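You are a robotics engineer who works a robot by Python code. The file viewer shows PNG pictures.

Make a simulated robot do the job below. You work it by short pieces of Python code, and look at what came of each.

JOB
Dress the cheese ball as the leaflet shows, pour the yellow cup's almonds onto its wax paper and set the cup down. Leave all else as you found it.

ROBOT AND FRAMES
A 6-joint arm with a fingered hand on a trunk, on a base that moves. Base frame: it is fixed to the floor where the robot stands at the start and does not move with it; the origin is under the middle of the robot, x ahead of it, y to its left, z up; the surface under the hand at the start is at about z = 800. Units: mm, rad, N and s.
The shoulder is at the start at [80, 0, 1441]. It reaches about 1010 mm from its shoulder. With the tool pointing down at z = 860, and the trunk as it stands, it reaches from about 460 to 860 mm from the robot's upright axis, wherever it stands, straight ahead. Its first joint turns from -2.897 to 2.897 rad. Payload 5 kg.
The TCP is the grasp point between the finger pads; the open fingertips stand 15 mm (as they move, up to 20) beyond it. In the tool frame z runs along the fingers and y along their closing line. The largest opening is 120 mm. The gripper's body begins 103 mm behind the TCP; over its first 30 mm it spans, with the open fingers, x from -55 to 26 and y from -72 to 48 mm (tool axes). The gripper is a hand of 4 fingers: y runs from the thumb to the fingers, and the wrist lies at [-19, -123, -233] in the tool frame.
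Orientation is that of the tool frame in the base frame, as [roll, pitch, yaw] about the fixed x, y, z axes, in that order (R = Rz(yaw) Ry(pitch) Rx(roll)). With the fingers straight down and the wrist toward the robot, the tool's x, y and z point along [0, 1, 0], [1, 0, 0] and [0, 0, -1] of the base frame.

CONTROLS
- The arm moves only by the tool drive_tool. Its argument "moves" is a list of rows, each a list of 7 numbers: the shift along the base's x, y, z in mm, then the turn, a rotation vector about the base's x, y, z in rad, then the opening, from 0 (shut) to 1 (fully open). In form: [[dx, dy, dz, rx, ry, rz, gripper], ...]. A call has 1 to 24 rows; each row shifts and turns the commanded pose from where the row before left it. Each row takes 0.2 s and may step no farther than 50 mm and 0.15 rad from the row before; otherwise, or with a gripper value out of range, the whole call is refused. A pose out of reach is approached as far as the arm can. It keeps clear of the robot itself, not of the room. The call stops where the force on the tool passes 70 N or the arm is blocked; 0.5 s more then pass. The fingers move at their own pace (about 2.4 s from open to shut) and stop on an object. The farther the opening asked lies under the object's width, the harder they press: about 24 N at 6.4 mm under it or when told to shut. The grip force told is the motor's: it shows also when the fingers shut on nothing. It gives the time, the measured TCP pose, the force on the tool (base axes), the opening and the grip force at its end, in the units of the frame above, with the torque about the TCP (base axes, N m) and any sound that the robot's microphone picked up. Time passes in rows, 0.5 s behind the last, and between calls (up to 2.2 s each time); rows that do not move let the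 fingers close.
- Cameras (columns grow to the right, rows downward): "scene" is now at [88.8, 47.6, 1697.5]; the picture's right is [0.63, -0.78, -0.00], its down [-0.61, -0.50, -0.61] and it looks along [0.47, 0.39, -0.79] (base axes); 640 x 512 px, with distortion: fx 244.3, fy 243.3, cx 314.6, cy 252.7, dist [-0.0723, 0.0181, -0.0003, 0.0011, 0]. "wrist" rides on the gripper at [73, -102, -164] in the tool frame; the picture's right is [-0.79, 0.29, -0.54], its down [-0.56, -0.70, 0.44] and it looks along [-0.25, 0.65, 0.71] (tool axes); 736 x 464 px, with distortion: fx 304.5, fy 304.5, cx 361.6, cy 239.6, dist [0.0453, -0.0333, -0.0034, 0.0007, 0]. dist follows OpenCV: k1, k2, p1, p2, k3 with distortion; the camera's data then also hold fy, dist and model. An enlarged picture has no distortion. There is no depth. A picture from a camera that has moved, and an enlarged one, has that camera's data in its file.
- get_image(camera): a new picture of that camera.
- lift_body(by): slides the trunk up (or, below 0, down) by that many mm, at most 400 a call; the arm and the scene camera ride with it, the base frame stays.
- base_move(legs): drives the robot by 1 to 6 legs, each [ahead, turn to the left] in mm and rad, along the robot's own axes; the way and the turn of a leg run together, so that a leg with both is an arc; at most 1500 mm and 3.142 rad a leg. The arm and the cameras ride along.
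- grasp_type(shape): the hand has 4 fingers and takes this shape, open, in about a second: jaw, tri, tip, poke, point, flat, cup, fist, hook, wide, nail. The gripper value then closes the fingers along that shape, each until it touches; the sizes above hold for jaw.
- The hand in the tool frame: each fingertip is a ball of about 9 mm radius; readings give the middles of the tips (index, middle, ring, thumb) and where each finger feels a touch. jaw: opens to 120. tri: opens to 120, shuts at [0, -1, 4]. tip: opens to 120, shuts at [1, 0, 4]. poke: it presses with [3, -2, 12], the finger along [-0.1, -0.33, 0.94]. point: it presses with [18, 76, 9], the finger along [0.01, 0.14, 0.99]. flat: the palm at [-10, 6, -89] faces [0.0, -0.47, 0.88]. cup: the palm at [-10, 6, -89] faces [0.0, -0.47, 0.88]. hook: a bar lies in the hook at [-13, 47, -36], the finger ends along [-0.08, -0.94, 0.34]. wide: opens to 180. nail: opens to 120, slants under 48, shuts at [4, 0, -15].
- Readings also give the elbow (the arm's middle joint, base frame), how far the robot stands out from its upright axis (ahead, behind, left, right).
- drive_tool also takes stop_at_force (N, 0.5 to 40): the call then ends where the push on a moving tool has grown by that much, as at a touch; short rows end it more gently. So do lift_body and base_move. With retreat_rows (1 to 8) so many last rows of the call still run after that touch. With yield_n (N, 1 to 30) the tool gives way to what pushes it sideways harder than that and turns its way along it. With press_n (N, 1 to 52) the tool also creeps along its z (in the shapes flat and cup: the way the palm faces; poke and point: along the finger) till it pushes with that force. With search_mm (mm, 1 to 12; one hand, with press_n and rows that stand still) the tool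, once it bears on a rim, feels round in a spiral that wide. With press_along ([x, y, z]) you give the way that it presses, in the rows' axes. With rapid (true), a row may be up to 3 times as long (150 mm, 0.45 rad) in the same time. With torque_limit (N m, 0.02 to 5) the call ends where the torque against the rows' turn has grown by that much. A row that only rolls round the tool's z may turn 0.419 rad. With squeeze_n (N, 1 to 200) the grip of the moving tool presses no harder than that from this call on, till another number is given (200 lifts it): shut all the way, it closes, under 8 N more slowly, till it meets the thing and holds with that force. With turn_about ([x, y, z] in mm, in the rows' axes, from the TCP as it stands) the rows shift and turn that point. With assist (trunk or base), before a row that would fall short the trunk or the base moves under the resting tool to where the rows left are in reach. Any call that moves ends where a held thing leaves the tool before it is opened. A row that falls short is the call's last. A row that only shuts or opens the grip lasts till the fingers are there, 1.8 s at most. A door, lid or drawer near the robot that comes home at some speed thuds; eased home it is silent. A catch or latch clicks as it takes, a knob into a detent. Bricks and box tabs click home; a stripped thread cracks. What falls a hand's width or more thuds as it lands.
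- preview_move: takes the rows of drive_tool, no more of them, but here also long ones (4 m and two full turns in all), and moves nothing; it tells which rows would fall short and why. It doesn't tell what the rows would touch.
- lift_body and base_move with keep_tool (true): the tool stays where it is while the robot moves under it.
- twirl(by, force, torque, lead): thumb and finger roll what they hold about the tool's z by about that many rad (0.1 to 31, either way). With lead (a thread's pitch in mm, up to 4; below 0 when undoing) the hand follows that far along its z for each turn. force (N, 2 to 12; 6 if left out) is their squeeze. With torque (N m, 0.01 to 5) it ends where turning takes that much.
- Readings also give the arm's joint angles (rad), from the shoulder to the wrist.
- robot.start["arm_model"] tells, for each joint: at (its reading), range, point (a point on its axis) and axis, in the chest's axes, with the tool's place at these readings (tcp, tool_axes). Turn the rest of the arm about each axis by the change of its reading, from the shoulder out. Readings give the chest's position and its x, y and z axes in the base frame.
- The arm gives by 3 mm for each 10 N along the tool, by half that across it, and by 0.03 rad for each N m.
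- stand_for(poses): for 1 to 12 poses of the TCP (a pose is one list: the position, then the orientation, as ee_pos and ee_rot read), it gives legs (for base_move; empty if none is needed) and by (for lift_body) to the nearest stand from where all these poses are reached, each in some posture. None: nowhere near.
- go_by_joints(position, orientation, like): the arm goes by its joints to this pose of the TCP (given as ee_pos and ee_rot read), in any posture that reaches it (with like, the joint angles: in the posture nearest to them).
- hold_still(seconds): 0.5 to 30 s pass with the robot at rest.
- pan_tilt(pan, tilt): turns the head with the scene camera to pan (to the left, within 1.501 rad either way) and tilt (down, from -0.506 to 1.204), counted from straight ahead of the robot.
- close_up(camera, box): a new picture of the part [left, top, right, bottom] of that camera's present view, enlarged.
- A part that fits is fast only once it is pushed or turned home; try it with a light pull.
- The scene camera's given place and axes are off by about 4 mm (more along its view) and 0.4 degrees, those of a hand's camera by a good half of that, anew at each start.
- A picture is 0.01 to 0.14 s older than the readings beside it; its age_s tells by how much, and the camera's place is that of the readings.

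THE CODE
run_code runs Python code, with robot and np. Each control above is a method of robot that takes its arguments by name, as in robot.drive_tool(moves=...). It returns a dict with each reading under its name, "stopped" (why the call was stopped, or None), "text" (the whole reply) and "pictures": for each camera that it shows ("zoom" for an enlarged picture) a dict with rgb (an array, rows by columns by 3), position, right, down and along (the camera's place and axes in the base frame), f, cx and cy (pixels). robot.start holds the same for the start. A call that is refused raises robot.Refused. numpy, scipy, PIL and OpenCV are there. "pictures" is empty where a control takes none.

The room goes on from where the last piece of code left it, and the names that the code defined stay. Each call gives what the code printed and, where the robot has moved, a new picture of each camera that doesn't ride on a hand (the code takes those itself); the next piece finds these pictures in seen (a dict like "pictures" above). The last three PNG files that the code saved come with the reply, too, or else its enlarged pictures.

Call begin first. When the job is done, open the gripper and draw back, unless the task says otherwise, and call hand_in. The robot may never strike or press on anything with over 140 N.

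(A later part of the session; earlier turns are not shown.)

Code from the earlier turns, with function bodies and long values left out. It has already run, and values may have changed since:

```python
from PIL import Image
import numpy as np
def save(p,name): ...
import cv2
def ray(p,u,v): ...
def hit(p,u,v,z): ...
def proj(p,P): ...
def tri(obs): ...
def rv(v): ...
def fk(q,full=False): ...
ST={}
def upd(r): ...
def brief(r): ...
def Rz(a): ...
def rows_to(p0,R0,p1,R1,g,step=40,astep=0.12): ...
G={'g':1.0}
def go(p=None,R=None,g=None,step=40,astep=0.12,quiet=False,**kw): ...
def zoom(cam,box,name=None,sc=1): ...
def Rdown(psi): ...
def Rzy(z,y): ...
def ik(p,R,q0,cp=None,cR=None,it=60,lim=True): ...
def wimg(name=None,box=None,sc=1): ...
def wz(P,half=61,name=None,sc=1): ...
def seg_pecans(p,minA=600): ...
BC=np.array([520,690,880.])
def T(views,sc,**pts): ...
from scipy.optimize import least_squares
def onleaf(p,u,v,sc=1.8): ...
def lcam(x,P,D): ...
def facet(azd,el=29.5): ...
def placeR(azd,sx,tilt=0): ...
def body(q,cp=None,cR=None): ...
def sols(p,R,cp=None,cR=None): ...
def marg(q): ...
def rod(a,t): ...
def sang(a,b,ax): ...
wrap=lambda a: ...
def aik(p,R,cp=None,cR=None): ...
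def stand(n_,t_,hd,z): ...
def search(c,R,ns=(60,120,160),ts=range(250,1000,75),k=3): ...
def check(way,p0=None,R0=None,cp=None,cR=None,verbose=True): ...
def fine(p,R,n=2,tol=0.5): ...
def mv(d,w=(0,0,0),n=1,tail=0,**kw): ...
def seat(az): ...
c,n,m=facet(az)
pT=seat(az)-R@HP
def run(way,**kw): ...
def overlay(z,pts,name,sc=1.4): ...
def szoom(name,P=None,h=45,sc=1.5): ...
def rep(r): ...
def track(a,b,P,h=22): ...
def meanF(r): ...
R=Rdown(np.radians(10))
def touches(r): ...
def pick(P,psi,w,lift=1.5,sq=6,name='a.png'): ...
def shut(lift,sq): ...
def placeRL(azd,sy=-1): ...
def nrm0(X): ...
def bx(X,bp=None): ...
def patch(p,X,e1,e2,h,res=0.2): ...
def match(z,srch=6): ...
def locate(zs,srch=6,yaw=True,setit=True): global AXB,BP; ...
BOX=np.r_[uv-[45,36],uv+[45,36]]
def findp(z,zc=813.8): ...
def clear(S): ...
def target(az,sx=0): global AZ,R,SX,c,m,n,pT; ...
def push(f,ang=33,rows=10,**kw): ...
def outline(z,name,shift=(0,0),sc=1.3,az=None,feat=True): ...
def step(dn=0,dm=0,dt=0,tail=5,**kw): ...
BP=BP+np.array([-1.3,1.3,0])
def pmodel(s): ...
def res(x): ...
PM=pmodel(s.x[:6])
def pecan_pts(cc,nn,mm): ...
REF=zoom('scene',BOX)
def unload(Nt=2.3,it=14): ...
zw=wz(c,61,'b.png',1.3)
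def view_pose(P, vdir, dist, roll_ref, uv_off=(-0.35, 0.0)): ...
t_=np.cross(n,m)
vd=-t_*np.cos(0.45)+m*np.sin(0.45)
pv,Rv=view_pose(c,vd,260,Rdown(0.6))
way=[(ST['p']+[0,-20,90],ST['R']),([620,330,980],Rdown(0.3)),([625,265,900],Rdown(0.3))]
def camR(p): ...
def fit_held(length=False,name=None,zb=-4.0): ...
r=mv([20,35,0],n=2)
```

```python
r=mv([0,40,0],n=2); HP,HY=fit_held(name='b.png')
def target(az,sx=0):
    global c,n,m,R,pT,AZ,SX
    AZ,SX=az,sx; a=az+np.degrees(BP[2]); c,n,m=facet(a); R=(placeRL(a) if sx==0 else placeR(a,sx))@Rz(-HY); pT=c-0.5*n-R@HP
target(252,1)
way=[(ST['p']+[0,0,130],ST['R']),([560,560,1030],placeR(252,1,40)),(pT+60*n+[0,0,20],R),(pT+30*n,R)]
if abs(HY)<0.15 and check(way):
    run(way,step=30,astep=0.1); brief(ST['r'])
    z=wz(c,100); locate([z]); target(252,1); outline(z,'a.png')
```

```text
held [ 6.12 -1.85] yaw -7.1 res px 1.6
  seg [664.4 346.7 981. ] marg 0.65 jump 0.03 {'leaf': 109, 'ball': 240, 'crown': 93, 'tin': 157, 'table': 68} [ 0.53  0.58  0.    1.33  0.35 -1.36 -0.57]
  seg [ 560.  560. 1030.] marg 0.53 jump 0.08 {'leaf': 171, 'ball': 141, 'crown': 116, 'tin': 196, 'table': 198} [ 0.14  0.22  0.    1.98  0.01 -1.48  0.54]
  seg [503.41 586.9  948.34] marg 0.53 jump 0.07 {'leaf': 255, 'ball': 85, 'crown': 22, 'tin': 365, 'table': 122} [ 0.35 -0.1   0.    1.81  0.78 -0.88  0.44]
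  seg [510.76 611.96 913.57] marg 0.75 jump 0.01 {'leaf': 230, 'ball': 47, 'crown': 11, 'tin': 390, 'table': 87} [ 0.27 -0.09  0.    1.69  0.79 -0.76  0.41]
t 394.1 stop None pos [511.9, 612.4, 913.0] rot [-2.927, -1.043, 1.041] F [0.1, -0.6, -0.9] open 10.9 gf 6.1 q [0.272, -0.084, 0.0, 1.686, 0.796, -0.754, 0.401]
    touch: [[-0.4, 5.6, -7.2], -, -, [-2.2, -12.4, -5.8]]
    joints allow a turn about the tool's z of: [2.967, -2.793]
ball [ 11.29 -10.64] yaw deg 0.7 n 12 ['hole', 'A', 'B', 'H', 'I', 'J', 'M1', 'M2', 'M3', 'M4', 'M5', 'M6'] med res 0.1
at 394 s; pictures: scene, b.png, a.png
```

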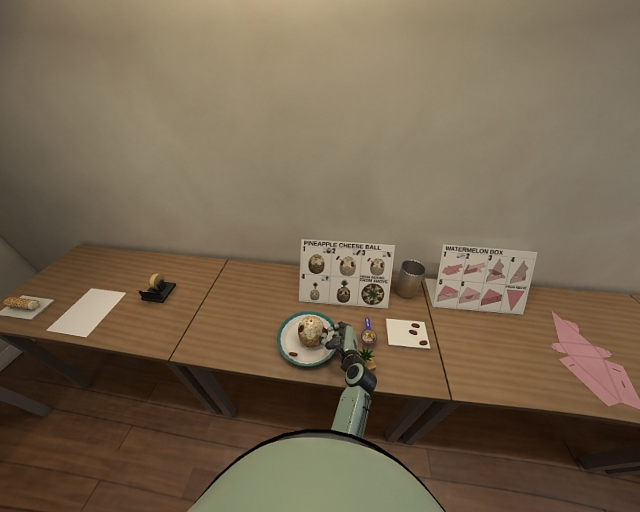

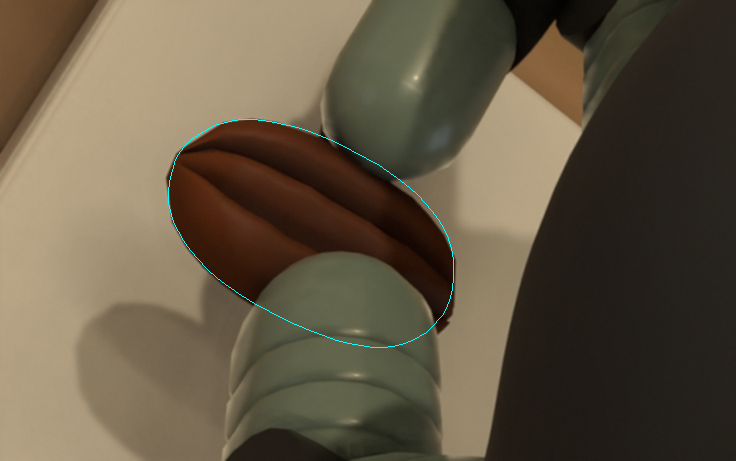

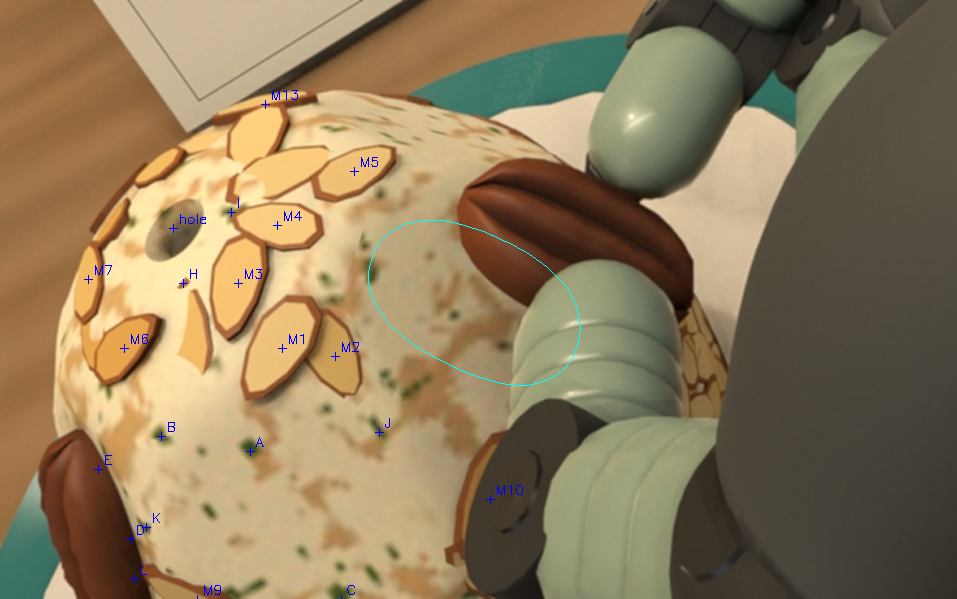

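```python
HY=-0.01; HP=np.array([5.5,-1.2,-4.0]); target(252,1)
def contact_view(name='a.png'):
    z=wz(c,80); ms=match(z,srch=5)
    if len(ms)>=2:
        sh=np.median([m_[2]-proj(z,bx(m_[1]))[0] for m_ in ms],axis=0)
    else: sh=np.zeros(2)
    print('matched',len(ms),'shift px',sh,'px/mm',round(z['f']/np.linalg.norm(z['position']-c),2))
    outline(z,name,shift=sh*1.5,sc=1.5); return z
def touch_on(f=2.5):
    global REF
    r=go(pT+10*n,R,step=7,quiet=True); d=pT+4*n-ST['p']; d=d-0.4*(d-n*(d@n)); r=mv(d,n=2,stop_at_force=2.5); rep(r)
    for k in range(4):
        r=upd(robot.drive_tool(moves=[[0,0,0,0,0,0,0]]*10,press_n=f))
        r=upd(robot.hold_still(seconds=0.6))
        if meanF(r)@n>0.5*f: break
    rep(r); REF=zoom('scene',BOX)
touch_on(); z=contact_view()
```

```text
t 395.8 stop None tool-off [ 0.8  -2.16 -1.42] Ftool [ 0.17  0.06 -0.31] open 11.4 gf 6.0
    touch: [[-1.3, 5.6, -7.0], -, -, [-2.0, -13.2, -7.3]]
t 398.6 stop None tool-off [-0.37 -1.5  -0.04] Ftool [-0.56 -0.52 -2.4 ] open 11.9 gf 6.3
    mean force: [-1.15, -2.21, 0.37]
    touch: [[-0.6, 5.6, -7.8], -, -, [-0.6, -12.6, -6.3]]
matched 8 shift px [-5.1  -7.12] px/mm 6.96
at 399 s; pictures: scene, a.png
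```

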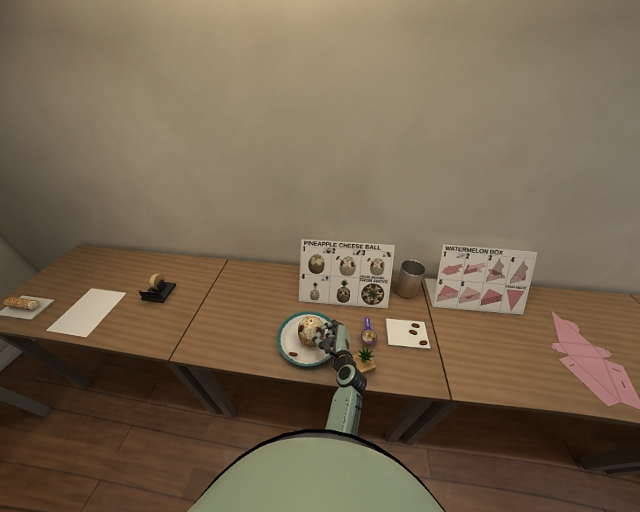

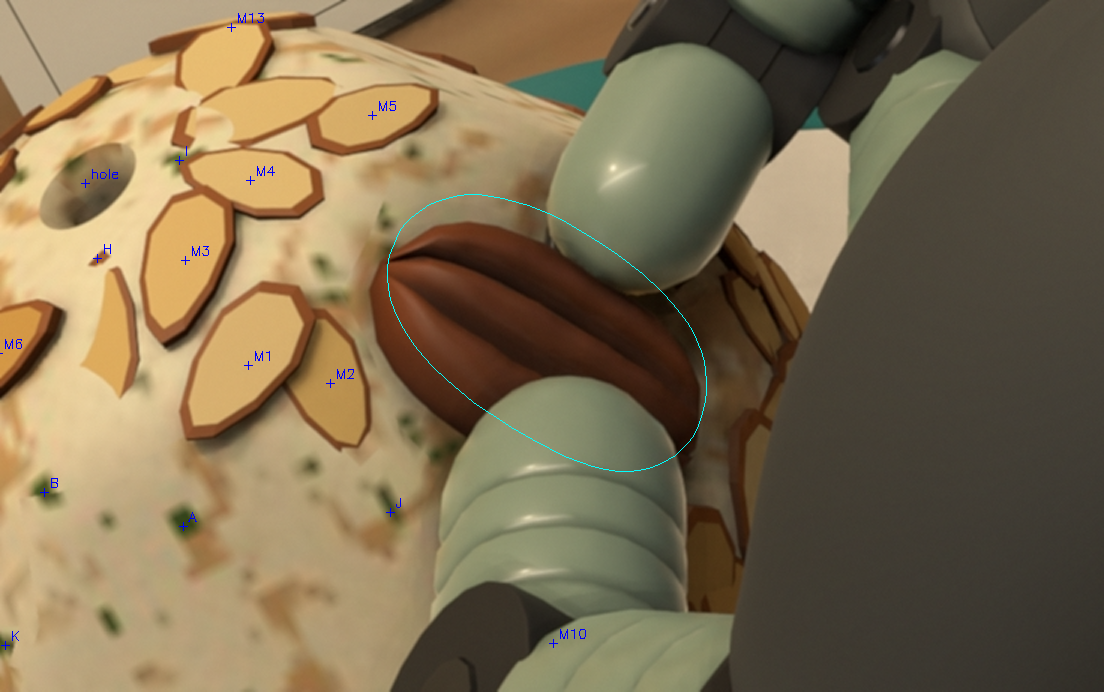

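```python
def reseat(dx,dy,dyaw=0,f=2.5):
    global REF,pT
    r=mv(n*3.5,n=2); r=mv(R@np.array([dx,dy,0]),w=R[:,2]*dyaw,n=2); pT=pT+R@np.array([dx,dy,0])
    for k in range(4):
        r=upd(robot.drive_tool(moves=[[0,0,0,0,0,0,0]]*10,press_n=f))
        r=upd(robot.hold_still(seconds=0.6))
        if meanF(r)@n>0.5*f: break
    rep(r); REF=zoom('scene',BOX)
def px2t(du,dv,k=10.4):
    return np.linalg.solve(np.array([[-0.79,0.29],[-0.56,-0.70]])*k,[du,dv])
reseat(0,3.0); z=contact_view()
```

```text
t 402.9 stop None tool-off [ 0.07 -1.76 -0.74] Ftool [ 1.23 -0.15 -2.91] open 10.6 gf 6.1
    mean force: [-0.97, -1.97, 2.21]
    touch: [[0.8, 6.7, -6.4], -, -, [-0.8, -11.6, -6.6]]
matched 8 shift px [  5.36 -15.48] px/mm 7.02
at 403 s; pictures: scene, a.png
```

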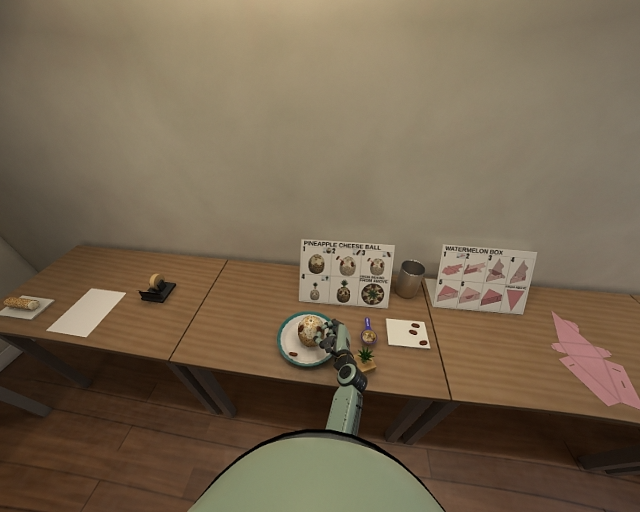

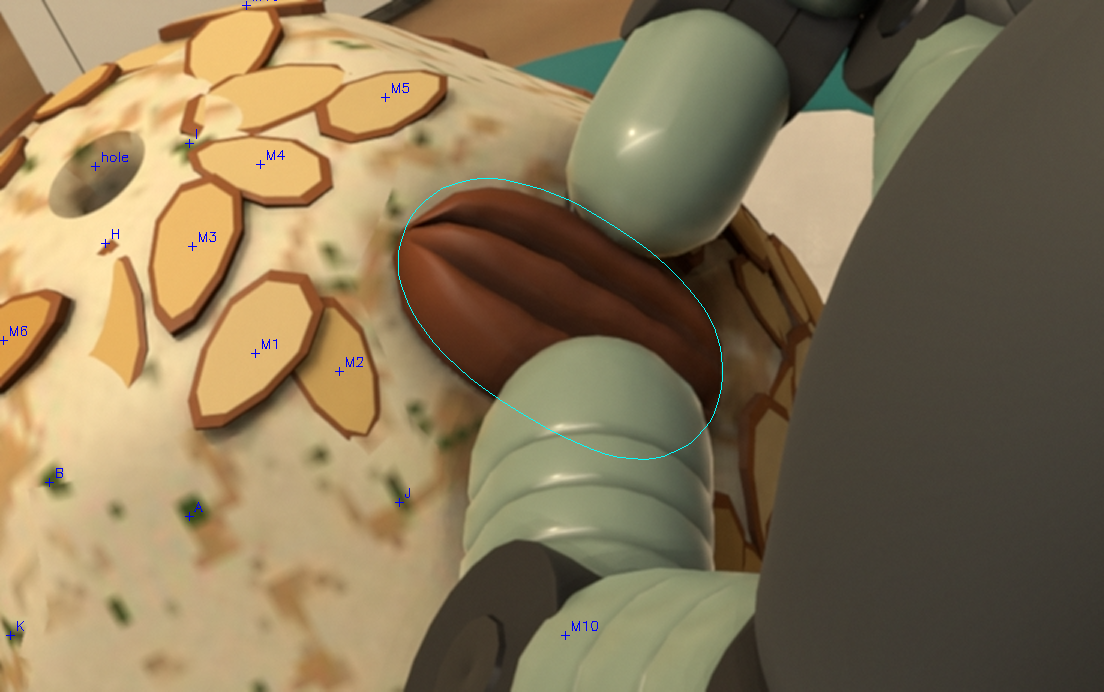

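```python
def release(w=22,name='b.png'):
    for sq in (3,1):
        r=upd(robot.drive_tool(moves=[[0,0,0,0,0,0,0]]*6,squeeze_n=sq)); F=meanF(r); print(sq,r['opening'],r['grip_force'],'N %.1f T %.1f side %.1f'%(F@n,F@m,F@np.cross(n,m)),touches(r))
    G['g']=w/120; r=mv([0,0,0],tail=3); rep(r)
b,tr=push(7,ang=28,rows=14)
F=unload(); print(F)
if F[0]>0.8 and abs(F[1])<0.95 and abs(F[2])<0.95:
    release(); z=contact_view('a.png')
```

```text
f 7 off [-1.4  -0.52  2.94] N 5.9 T 2.2 side -0.3 open 11.9 6.1 ball px [-2, -1, 0.95] ['touch: [[1.0, 5.9, -8.3], -, -, [0.4, -12.0, -8.0]]'] ['touch: [[1.1, 6.2, -8.1], -, -, [1.3, -11.6, -8.1]]'] None
step (0.5, 0.4, -0.11) at n -3.1 m -1.4 t 0.4  N 4.3 T 1.2 side 0.0 12.0 ['touch: [[1.1, 5.7, -7.3], -, -, [1.7, -11.5, -8.7]]'] 
step (0.44, 0.26, 0.0) at n -3.1 m -1.4 t 0.3  N 3.6 T 1.6 side 0.0 12.0 ['touch: [[1.5, 6.1, -8.4], -, -, [2.1, -12.4, -8.9]]'] 
step (0.29, 0.35, 0.01) at n -3.1 m -1.4 t 0.3  N 4.0 T 1.4 side -0.0 12.0 ['touch: [[1.1, 5.7, -7.9], -, -, [1.1, -12.5, -9.3]]'] 
step (0.38, 0.32, -0.0) at n -3.2 m -1.3 t 0.3  N 3.7 T 1.2 side 0.1 12.0 ['touch: [[1.1, 5.8, -8.5], -, -, [1.7, -11.1, -9.0]]'] 
step (0.3, 0.27, 0.03) at n -3.1 m -1.2 t 0.7  N 2.2 T -0.0 side -1.1 11.9 ['touch: [[0.8, 6.0, -8.4], -, -, [2.4, -11.8, -9.0]]'] 
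step (-0.03, -0.01, -0.25) at n -3.1 m -1.2 t 0.7  N 2.0 T -0.4 side -0.7 11.9 ['touch: [[0.7, 6.2, -7.9], -, -, [1.7, -12.3, -8.8]]'] 
[ 1.97 -0.43 -0.74]
3 11.6 3.2 N 2.5 T -0.2 side -0.7 ['touch: [[1.3, 5.7, -8.5], -, -, [2.3, -12.2, -8.9]]']
1 11.6 1.0 N 2.1 T 0.1 side 0.5 ['touch: [[1.9, 6.4, -9.0], -, -, [1.7, -12.5, -10.4]]']
t 420.3 stop None tool-off [-0.8  -0.01  3.39] Ftool [ 0.11 -0.6   0.2 ] open 21.9 gf 0.0
    mean force: [-0.59, -0.69, 0.49]
matched 8 shift px [-9.23 -9.12] px/mm 7.16
at 420 s; pictures: scene, a.png
```

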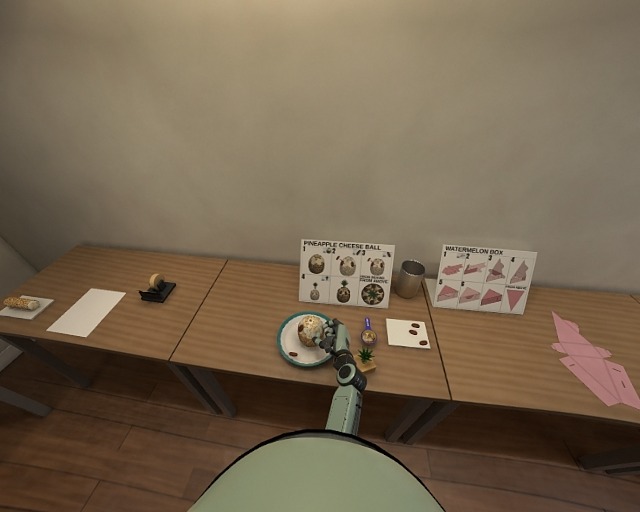

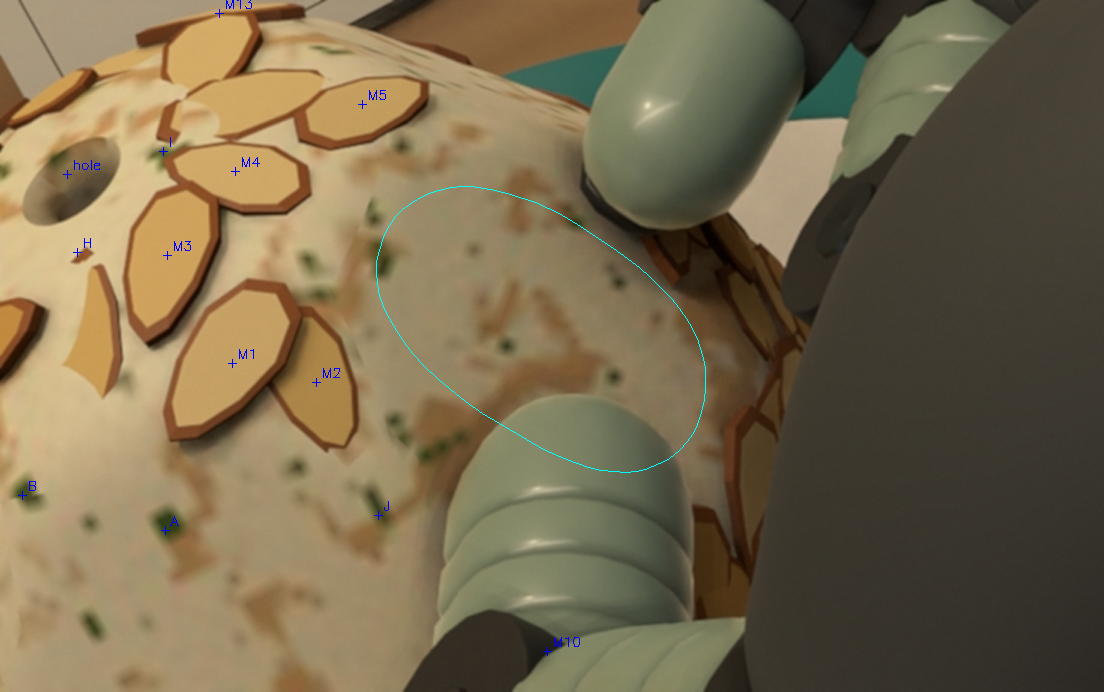

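```python
r=mv(n*25+[0,0,5],n=3)
way=[(ST['p']+[-10,-10,110],ST['R']),([470,540,1030],Rdown(0.5))]
if check(way): run(way)
z=wz([520,640,830],130,'a.png',1.5); G1=z; szoom('b.png',h=45);
```

```text
seg [ 503.2  607.6 1025. ] marg 0.57 jump 0.02 {'leaf': 228, 'ball': 42, 'crown': 17, 'tin': 394, 'table': 93} [ 0.29 -0.1   0.    2.    0.69 -0.94  0.53]
  seg [ 470.  540. 1030.] marg 0.3 jump 0.07 {'leaf': 291, 'ball': 126, 'crown': 102, 'tin': 413, 'table': 203} [ 0.23  0.16  0.    2.14  0.29 -1.71 -0.36]
at 425 s; pictures: scene, a.png, b.png
```

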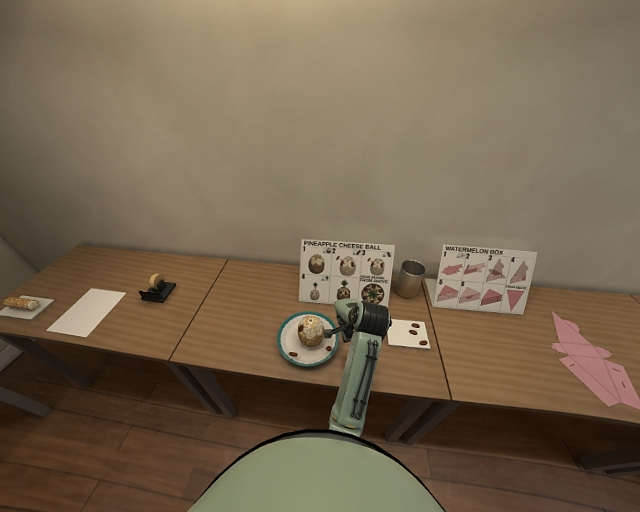

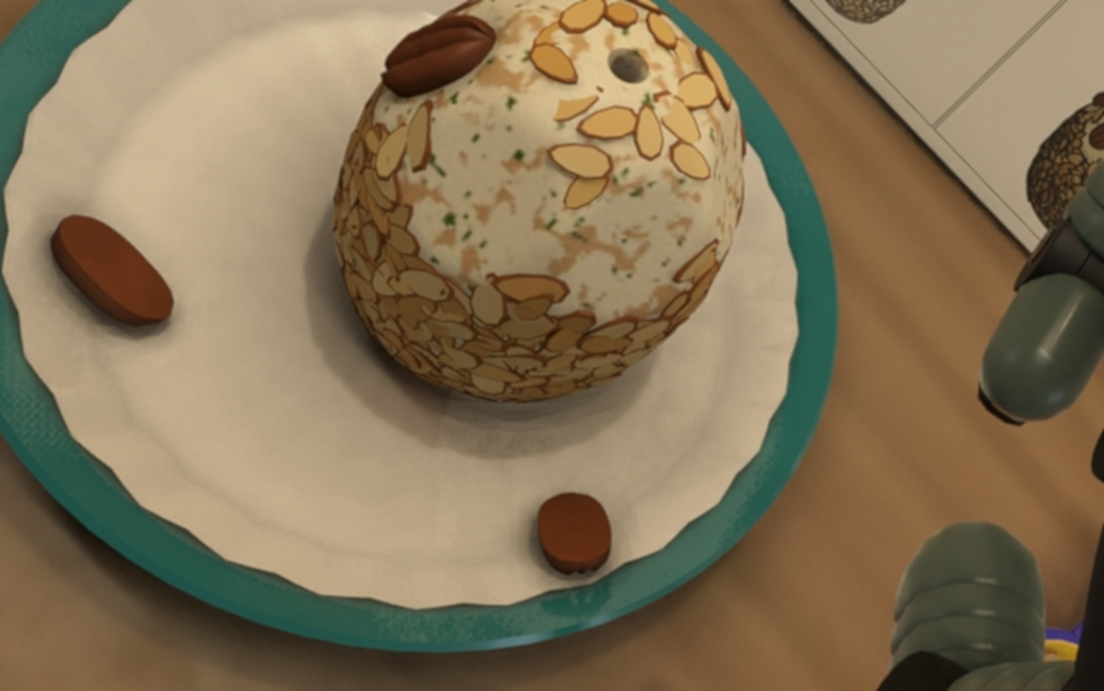

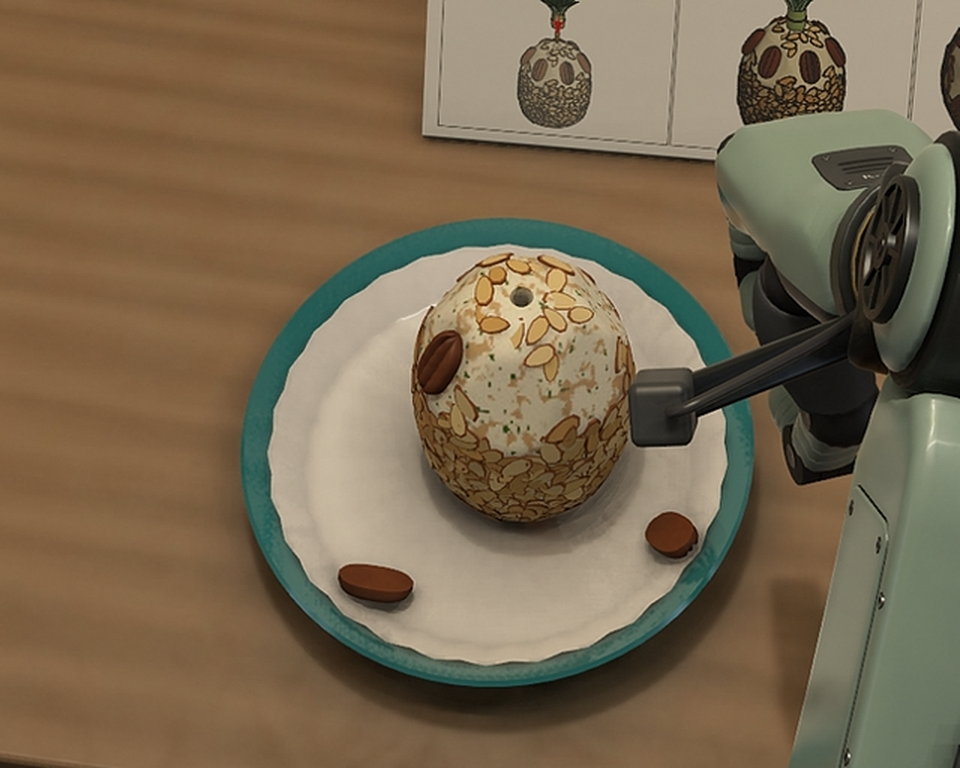

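```python
locate([wz(BC+[10,-10,25],110)])
HY=0; HP=np.array([2.6-1.5,-1.0,-4.0]); target(132,-1)
way=[([470,640,1030],Rdown(0.2)),([500,720,1020],placeR(132,-1,35)),(pT+70*n,R),(pT+18*n,R)]
if check(way):
    run(way,g=28/120); z=wz(c,80); outline(z,'a.png',sc=1.4)
    go(pT+7*n,R,step=5); z=wz(c,80); outline(z,'b.png',sc=1.4)
```

```text
ball [ 11.39 -11.34] yaw deg 0.5 n 17 ['hole', 'A', 'B', 'C', 'H', 'I', 'J', 'M1', 'M2', 'M3', 'M4', 'M5', 'M6', 'M7', 'M9', 'M10', 'M14'] med res 0.15
  seg [ 470.  640. 1030.] marg 0.3 jump 0.03 {'leaf': 303, 'ball': 131, 'crown': 145, 'tin': 437, 'table': 245} [-0.11  0.17  0.    2.12 -0.09 -1.66  0.12]
  seg [ 500.  720. 1020.] marg 0.35 jump 0.03 {'leaf': 268, 'ball': 116, 'crown': 206, 'tin': 480, 'table': 233} [-0.34  0.24  0.    1.94 -0.25 -1.46 -0.37]
  seg [464.41 743.16 939.71] marg 0.55 jump 0.06 {'leaf': 265, 'ball': 84, 'crown': 242, 'tin': 546, 'table': 138} [-0.69  0.11  0.    1.61 -1.05 -1.16 -0.04]
  seg [495.   709.79 914.11] marg 0.85 jump 0.01 {'leaf': 226, 'ball': 36, 'crown': 201, 'tin': 557, 'table': 109} [-0.58  0.1   0.    1.55 -1.04 -1.03 -0.03]
t 431.4 stop None pos [505.6, 703.7, 908.8] rot [3.141, 1.051, 2.312] F [0.1, -0.1, 0.2] open 27.4 gf 0.1 q [-0.557, 0.101, 0.0, 1.529, -1.037, -1.002, -0.026]
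    joints allow a turn about the tool's z of: [1.396, -2.269]
at 431 s; pictures: scene, a.png, b.png
```

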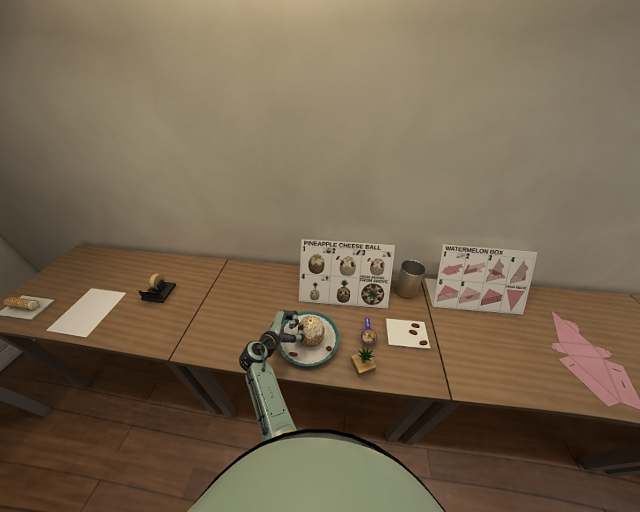

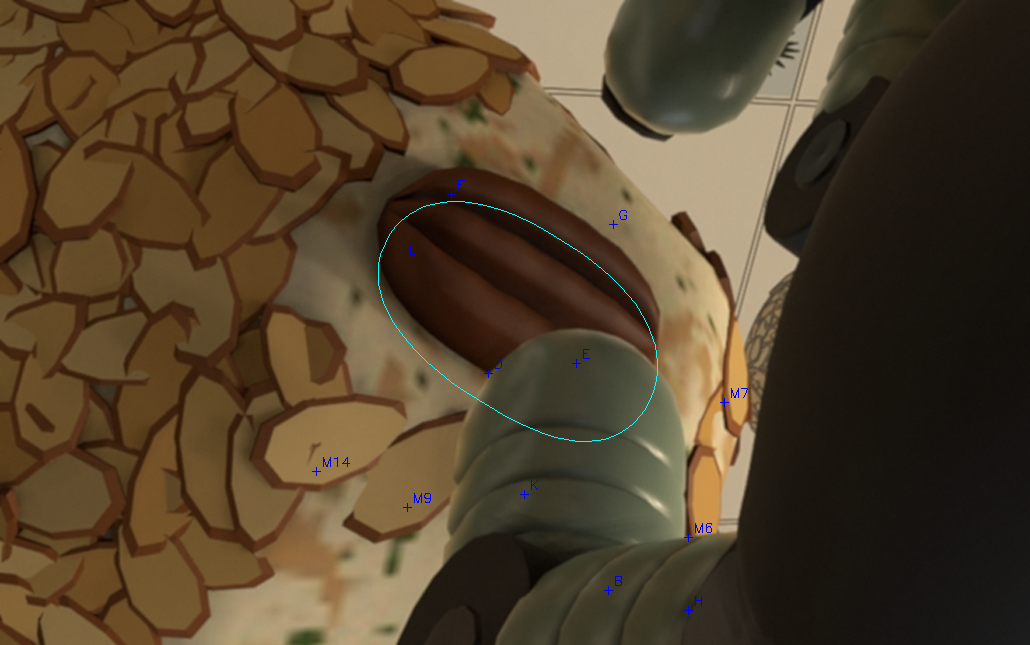

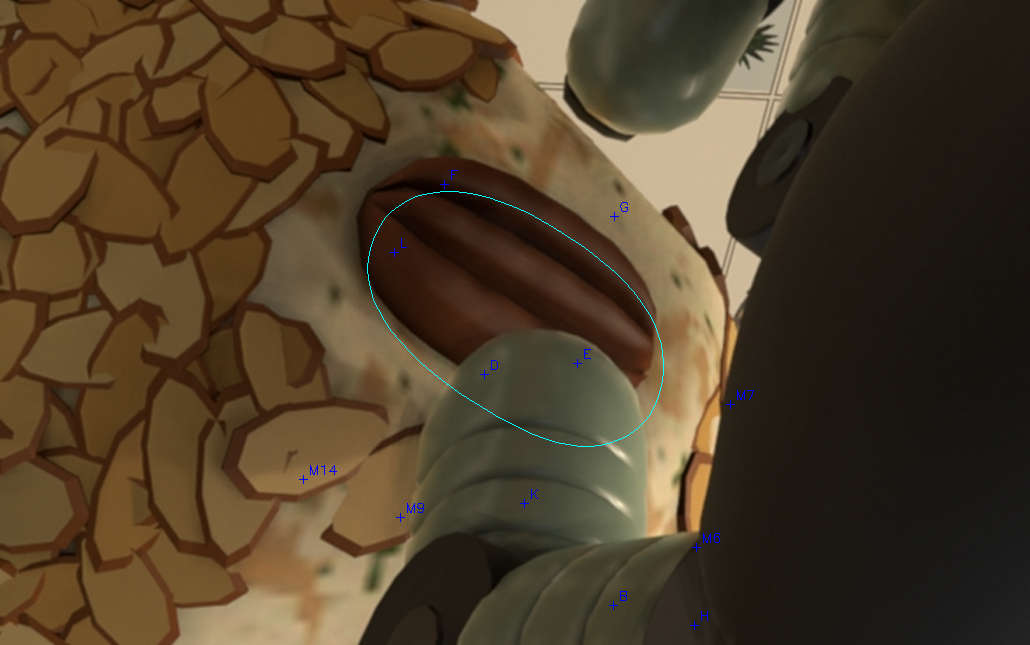

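```python
def campx(z,u,v,sc):
    o,d=ray(z,u/sc,v/sc); dc=camR(z['full']).T@d; return dc/dc[2]
ref_tip=campx(zw,300,192,1.3); print('ref',ref_tip)
r=mv(R@np.array([0.5,2.0,2.0]),n=2,stop_at_force=2); rep(r)
for k in range(4):
    r=upd(robot.drive_tool(moves=[[0,0,0,0,0,0,G['g']]]*6,press_n=1.3)); r=upd(robot.hold_still(seconds=0.6))
    if meanF(r)@n>0.6: break
rep(r); z=wz(ST['p']+ST['R']@[3,0,-7],61)
u,v=proj(z,z['position']+camR(z['full'])@ref_tip*190)[0]*1.3; print('ref tip would be at',u,v)
im=cv2.resize(z['rgb'],None,fx=1.3,fy=1.3,interpolation=cv2.INTER_CUBIC); cv2.drawMarker(im,(int(u),int(v)),(0,255,255),cv2.MARKER_CROSS,15,1); Image.fromarray(im).save('a.png')
```

```text
ref [-0.08  0.15  1.  ]
t 432.2 stop None tool-off [ 0.17  4.74 -3.26] Ftool [-0.37 -0.26  0.45] open 27.4 gf 0.0
t 436.2 stop None tool-off [-1.46  6.67  0.03] Ftool [ 0.67  0.18 -0.36] open 27.5 gf 0.1
    mean force: [-0.56, 1.0, 0.22]
    touch: [[-2.1, 17.3, -7.1], -, -, [-1.4, -16.1, -8.0]]
ref tip would be at 299.7570388046347 238.53740109193322
at 436 s; pictures: scene, a.png
```

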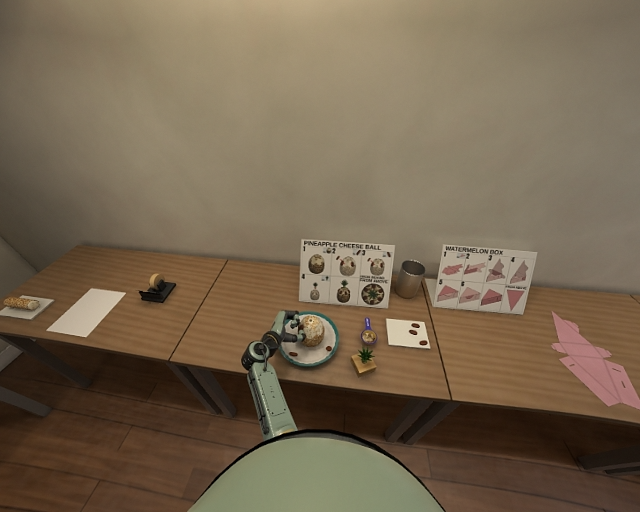

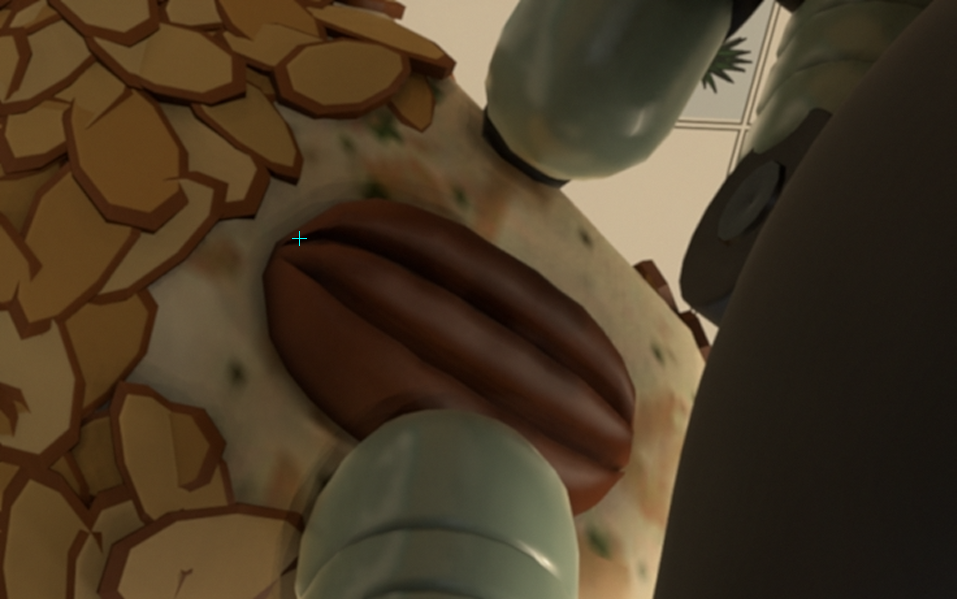

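```python
r=mv(R@np.array([0,0,-1.6])); r=mv(R@np.array([1.0,-2.2,0]),tail=3); rep(r)
G['g']=0; r=upd(robot.drive_tool(moves=[[0,0,0,0,0,0,0]]*6,squeeze_n=2)); rep(r)
r=upd(robot.drive_tool(moves=[[0,0,0,0,0,0,0]]*4,squeeze_n=4)); rep(r)
z=wz(c,61,'a.png',1.3)
for k in range(8):
    F=step(0.4,0,0,tail=6)
    if F[0]<-0.75: break
z=wz(c,61,'b.png',1.3)
```

```text
t 437.8 stop None tool-off [ 0.3   2.65 -0.24] Ftool [ 0.03  0.77 -0.26] open 27.4 gf 0.0
    mean force: [-0.07, -0.37, -0.04]
t 439.8 stop None tool-off [ 0.32  2.72 -0.47] Ftool [-0.64  0.22 -0.29] open 14.3 gf 2.1
    mean force: [0.27, 0.66, 0.49]
    touch: [[2.5, 7.2, -8.0], -, -, [-2.5, -11.8, -8.5]]
t 440.7 stop None tool-off [ 0.45  2.7  -0.72] Ftool [-0.2  -0.21 -1.89] open 11.9 gf 3.8
    mean force: [0.27, 1.14, 0.99]
    touch: [[-0.6, 7.1, -7.7], -, -, [-0.7, -12.2, -9.0]]
step (0.4, 0, 0) at n 0.7 m -0.3 t 2.8  N 0.7 T 0.3 side 0.3 11.9 ['touch: [[0.3, 5.7, -7.6], -, -, [-2.0, -12.4, -8.2]]'] 
step (0.4, 0, 0) at n 0.7 m -0.6 t 2.8  N 1.5 T 2.2 side -0.2 11.9 ['touch: [[-0.2, 5.5, -8.7], -, -, [-1.7, -12.3, -8.1]]'] 
step (0.4, 0, 0) at n 2.3 m -1.4 t 2.2  N -0.2 T 0.1 side -0.0 11.6 ['touch: [[-0.4, 6.1, -7.4], -, -, [-2.0, -12.6, -6.7]]'] 
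step (0.4, 0, 0) at n 2.3 m -1.4 t 2.2  N 0.0 T 0.3 side 0.0 11.5 ['touch: [[-0.1, 6.0, -8.2], -, -, [-1.2, -11.6, -6.9]]'] 
step (0.4, 0, 0) at n 2.3 m -1.4 t 2.2  N 0.3 T -0.1 side 0.1 11.1 ['touch: [[0.2, 6.2, -7.7], -, -, [-1.8, -12.0, -7.4]]'] 
step (0.4, 0, 0) at n 2.6 m 0.2 t 3.5  N 0.2 T 0.1 side -0.0 11.1 ['touch: [[0.0, 6.5, -7.2], -, -, [-1.5, -11.6, -6.9]]'] 
step (0.4, 0, 0) at n 2.6 m 0.2 t 3.5  N -0.1 T 0.2 side 0.1 11.1 ['touch: [[0.4, 5.9, -6.7], -, -, [-2.0, -12.1, -7.2]]'] 
step (0.4, 0, 0) at n 4.2 m -0.0 t 3.4  N -0.1 T 0.1 side -0.2 11.1 ['touch: [[0.3, 6.0, -7.0], -, -, [-1.8, -12.2, -6.8]]']
at 453 s; pictures: scene, a.png, b.png
```

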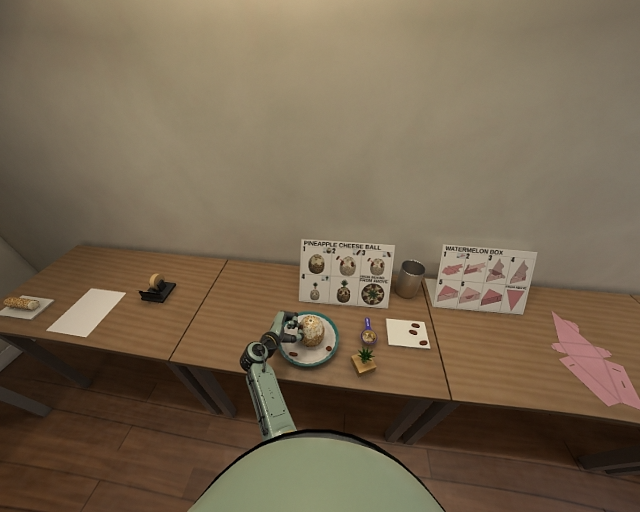

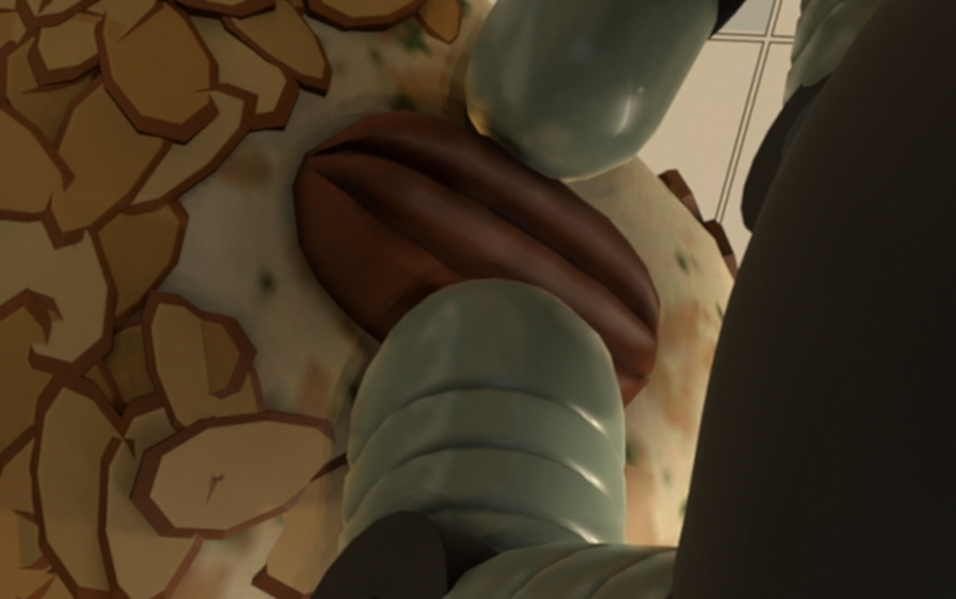

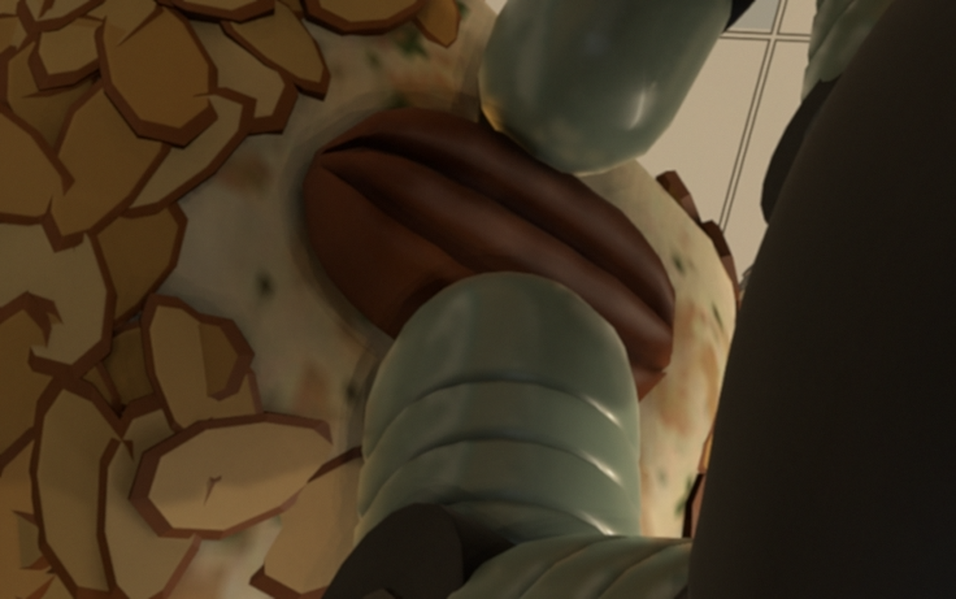

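```python
r=upd(robot.drive_tool(moves=[[0,0,0,0,0,0,0]]*3,squeeze_n=6))
def FN(sec=0.8):
    r=upd(robot.hold_still(seconds=sec)); F=meanF(r); return np.array([F@n,F@m,F@np.cross(n,m)])
def here():
    o=ST['p']-pT; return np.array([o@n,o@m,o@np.cross(n,m)])
def contact(f):
    for k in range(5):
        upd(robot.drive_tool(moves=[[0,0,0,0,0,0,0]]*8,press_n=f)); F=FN(0.6)
        if F[0]>0.6*f: break
    return F
def shear(f=1.2,k=4,d=0.6):
    out=[]
    for i in range(k):
        r=mv(-m*d,n=2,tail=2,press_n=f); F=FN(0.8); out.append(F); print('   shear',here(),F,'ratio %.1f'%(F[1]/max(F[0],0.05)))
        if F[1]>2.0 or (F[1]>1.5 and F[1]>1.5*F[0]): break
    return out
print('A: seat, light touch only'); mv(m*0.5); print(contact(1.2)); shear()
mv(n*3,n=2); mv(m*7-np.cross(n,m)*0,n=2)
print('B: 6 mm higher, light touch only'); print(contact(1.2)); shear()
z=wz(c,61); outline(z,'a.png'); mv(n*3,n=2);
```

```text
A: seat, light touch only
[ 1.48 -0.68  1.03]
   shear [ 1.26 -2.6   2.07] [ 0.83  0.25 -0.21] ratio 0.3
   shear [ 0.93 -2.64  2.37] [ 2.94  1.07 -1.02] ratio 0.4
   shear [ 2.41 -2.56  3.37] [ 1.06  0.2  -0.13] ratio 0.2
   shear [ 2.41 -2.56  3.37] [ 0.97 -0.17 -0.17] ratio -0.2
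B: 6 mm higher, light touch only
[ 2.87  0.58 -1.12]
   shear [ 1.47  1.99 -0.24] [ 0.95 -0.09 -0.11] ratio -0.1
   shear [ 1.41  2.03 -0.17] [ 0.78 -0.01 -0.43] ratio -0.0
   shear [ 1.42  1.91 -0.24] [ 1.17  2.51 -0.32] ratio 2.1
at 474 s; pictures: scene, a.png
```

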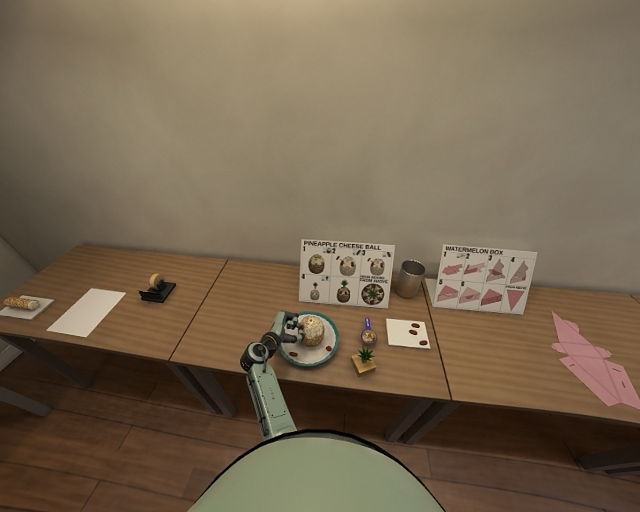

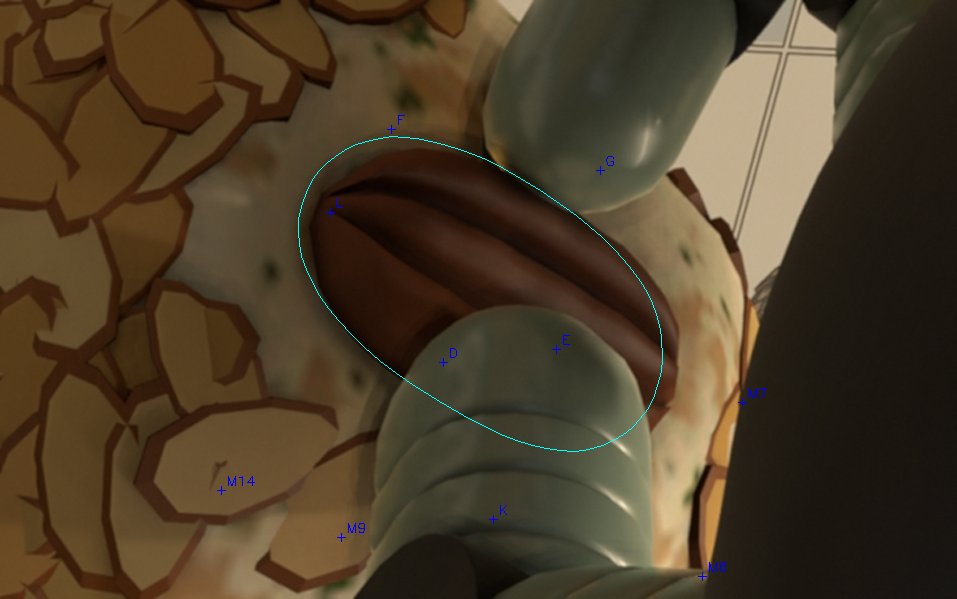

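```python
r=mv(n*30,n=3)
HP=np.array([2.8,-1.5,-4.0]); HY=0
target(252,1)
way=[(ST['p']+[-20,10,80],ST['R']),([480,650,1040],Rdown(0.2)),([520,580,1020],placeR(252,1,35)),(pT+50*n+[0,0,20],R),(pT+25*n,R)]
if check(way):
    run(way,step=30,astep=0.1); brief(ST['r'])
    z=wz(c,100); locate([z]); target(252,1); pT=pT+m*1.5+R[:,1]*1.0
    touch_on(3.0); z=contact_view('a.png')
    print(contact(1.2)); shear(k=7,d=0.7); z=contact_view('b.png')
```

```text
seg [ 465.9  728.  1000.4] marg 0.77 jump 0.02 {'leaf': 237, 'ball': 49, 'crown': 212, 'tin': 570, 'table': 116} [-0.67  0.1   0.    1.79 -0.98 -1.23 -0.2 ]
  seg [ 480.  650. 1040.] marg 0.34 jump 0.06 {'leaf': 292, 'ball': 115, 'crown': 220, 'tin': 482, 'table': 198} [-0.13  0.21  0.    2.1  -0.1  -1.67  0.13]
  seg [ 520.  580. 1020.] marg 0.34 jump 0.03 {'leaf': 282, 'ball': 131, 'crown': 135, 'tin': 401, 'table': 233} [ 0.12  0.1   0.    2.08  0.06 -1.41  0.6 ]
  seg [505.32 596.56 946.47] marg 0.49 jump 0.08 {'leaf': 253, 'ball': 75, 'crown': 26, 'tin': 393, 'table': 124} [ 0.33 -0.11  0.    1.77  0.88 -0.8   0.26]
  seg [511.86 617.31 914.16] marg 0.8 jump 0.01 {'leaf': 228, 'ball': 42, 'crown': 16, 'tin': 394, 'table': 92} [ 0.27 -0.09  0.    1.65  0.91 -0.69  0.21]
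t 483.4 stop None pos [512.5, 619.2, 914.8] rot [3.136, -1.059, 1.27] F [0.1, 0.9, 0.0] open 8.4 gf 6.3 q [0.264, -0.091, 0.0, 1.656, 0.913, -0.682, 0.206]
    touch: [[-1.6, 5.9, -6.7], -, -, [-2.4, -13.1, -6.1]]
    joints allow a turn about the tool's z of: [2.967, -2.793]
ball [15.21 -9.85] yaw deg 0.9 n 13 ['hole', 'A', 'B', 'H', 'I', 'J', 'K', 'M1', 'M2', 'M3', 'M4', 'M5', 'M6'] med res 0.08
t 485.2 stop None tool-off [-0.41 -0.36 -3.26] Ftool [-0.11  0.18 -0.6 ] open 8.8 gf 6.3
    touch: [[-1.7, 6.3, -6.0], -, -, [-1.3, -12.6, -6.0]]
t 488.0 stop None tool-off [-0.71 -1.04 -0.94] Ftool [ 1.55  0.61 -3.55] open 9.8 gf 5.8
    mean force: [-1.11, -2.28, 2.01]
    touch: [[-0.8, 5.2, -7.2], -, -, [-1.8, -12.7, -6.1]]
matched 7 shift px [-6.73 13.41] px/mm 6.83
[2.93 0.75 0.23]
   shear [0.65 0.03 0.39] [ 1.26  2.4  -0.36] ratio 1.9
matched 7 shift px [-8.   13.36] px/mm 6.82
at 492 s; pictures: scene, a.png, b.png
```

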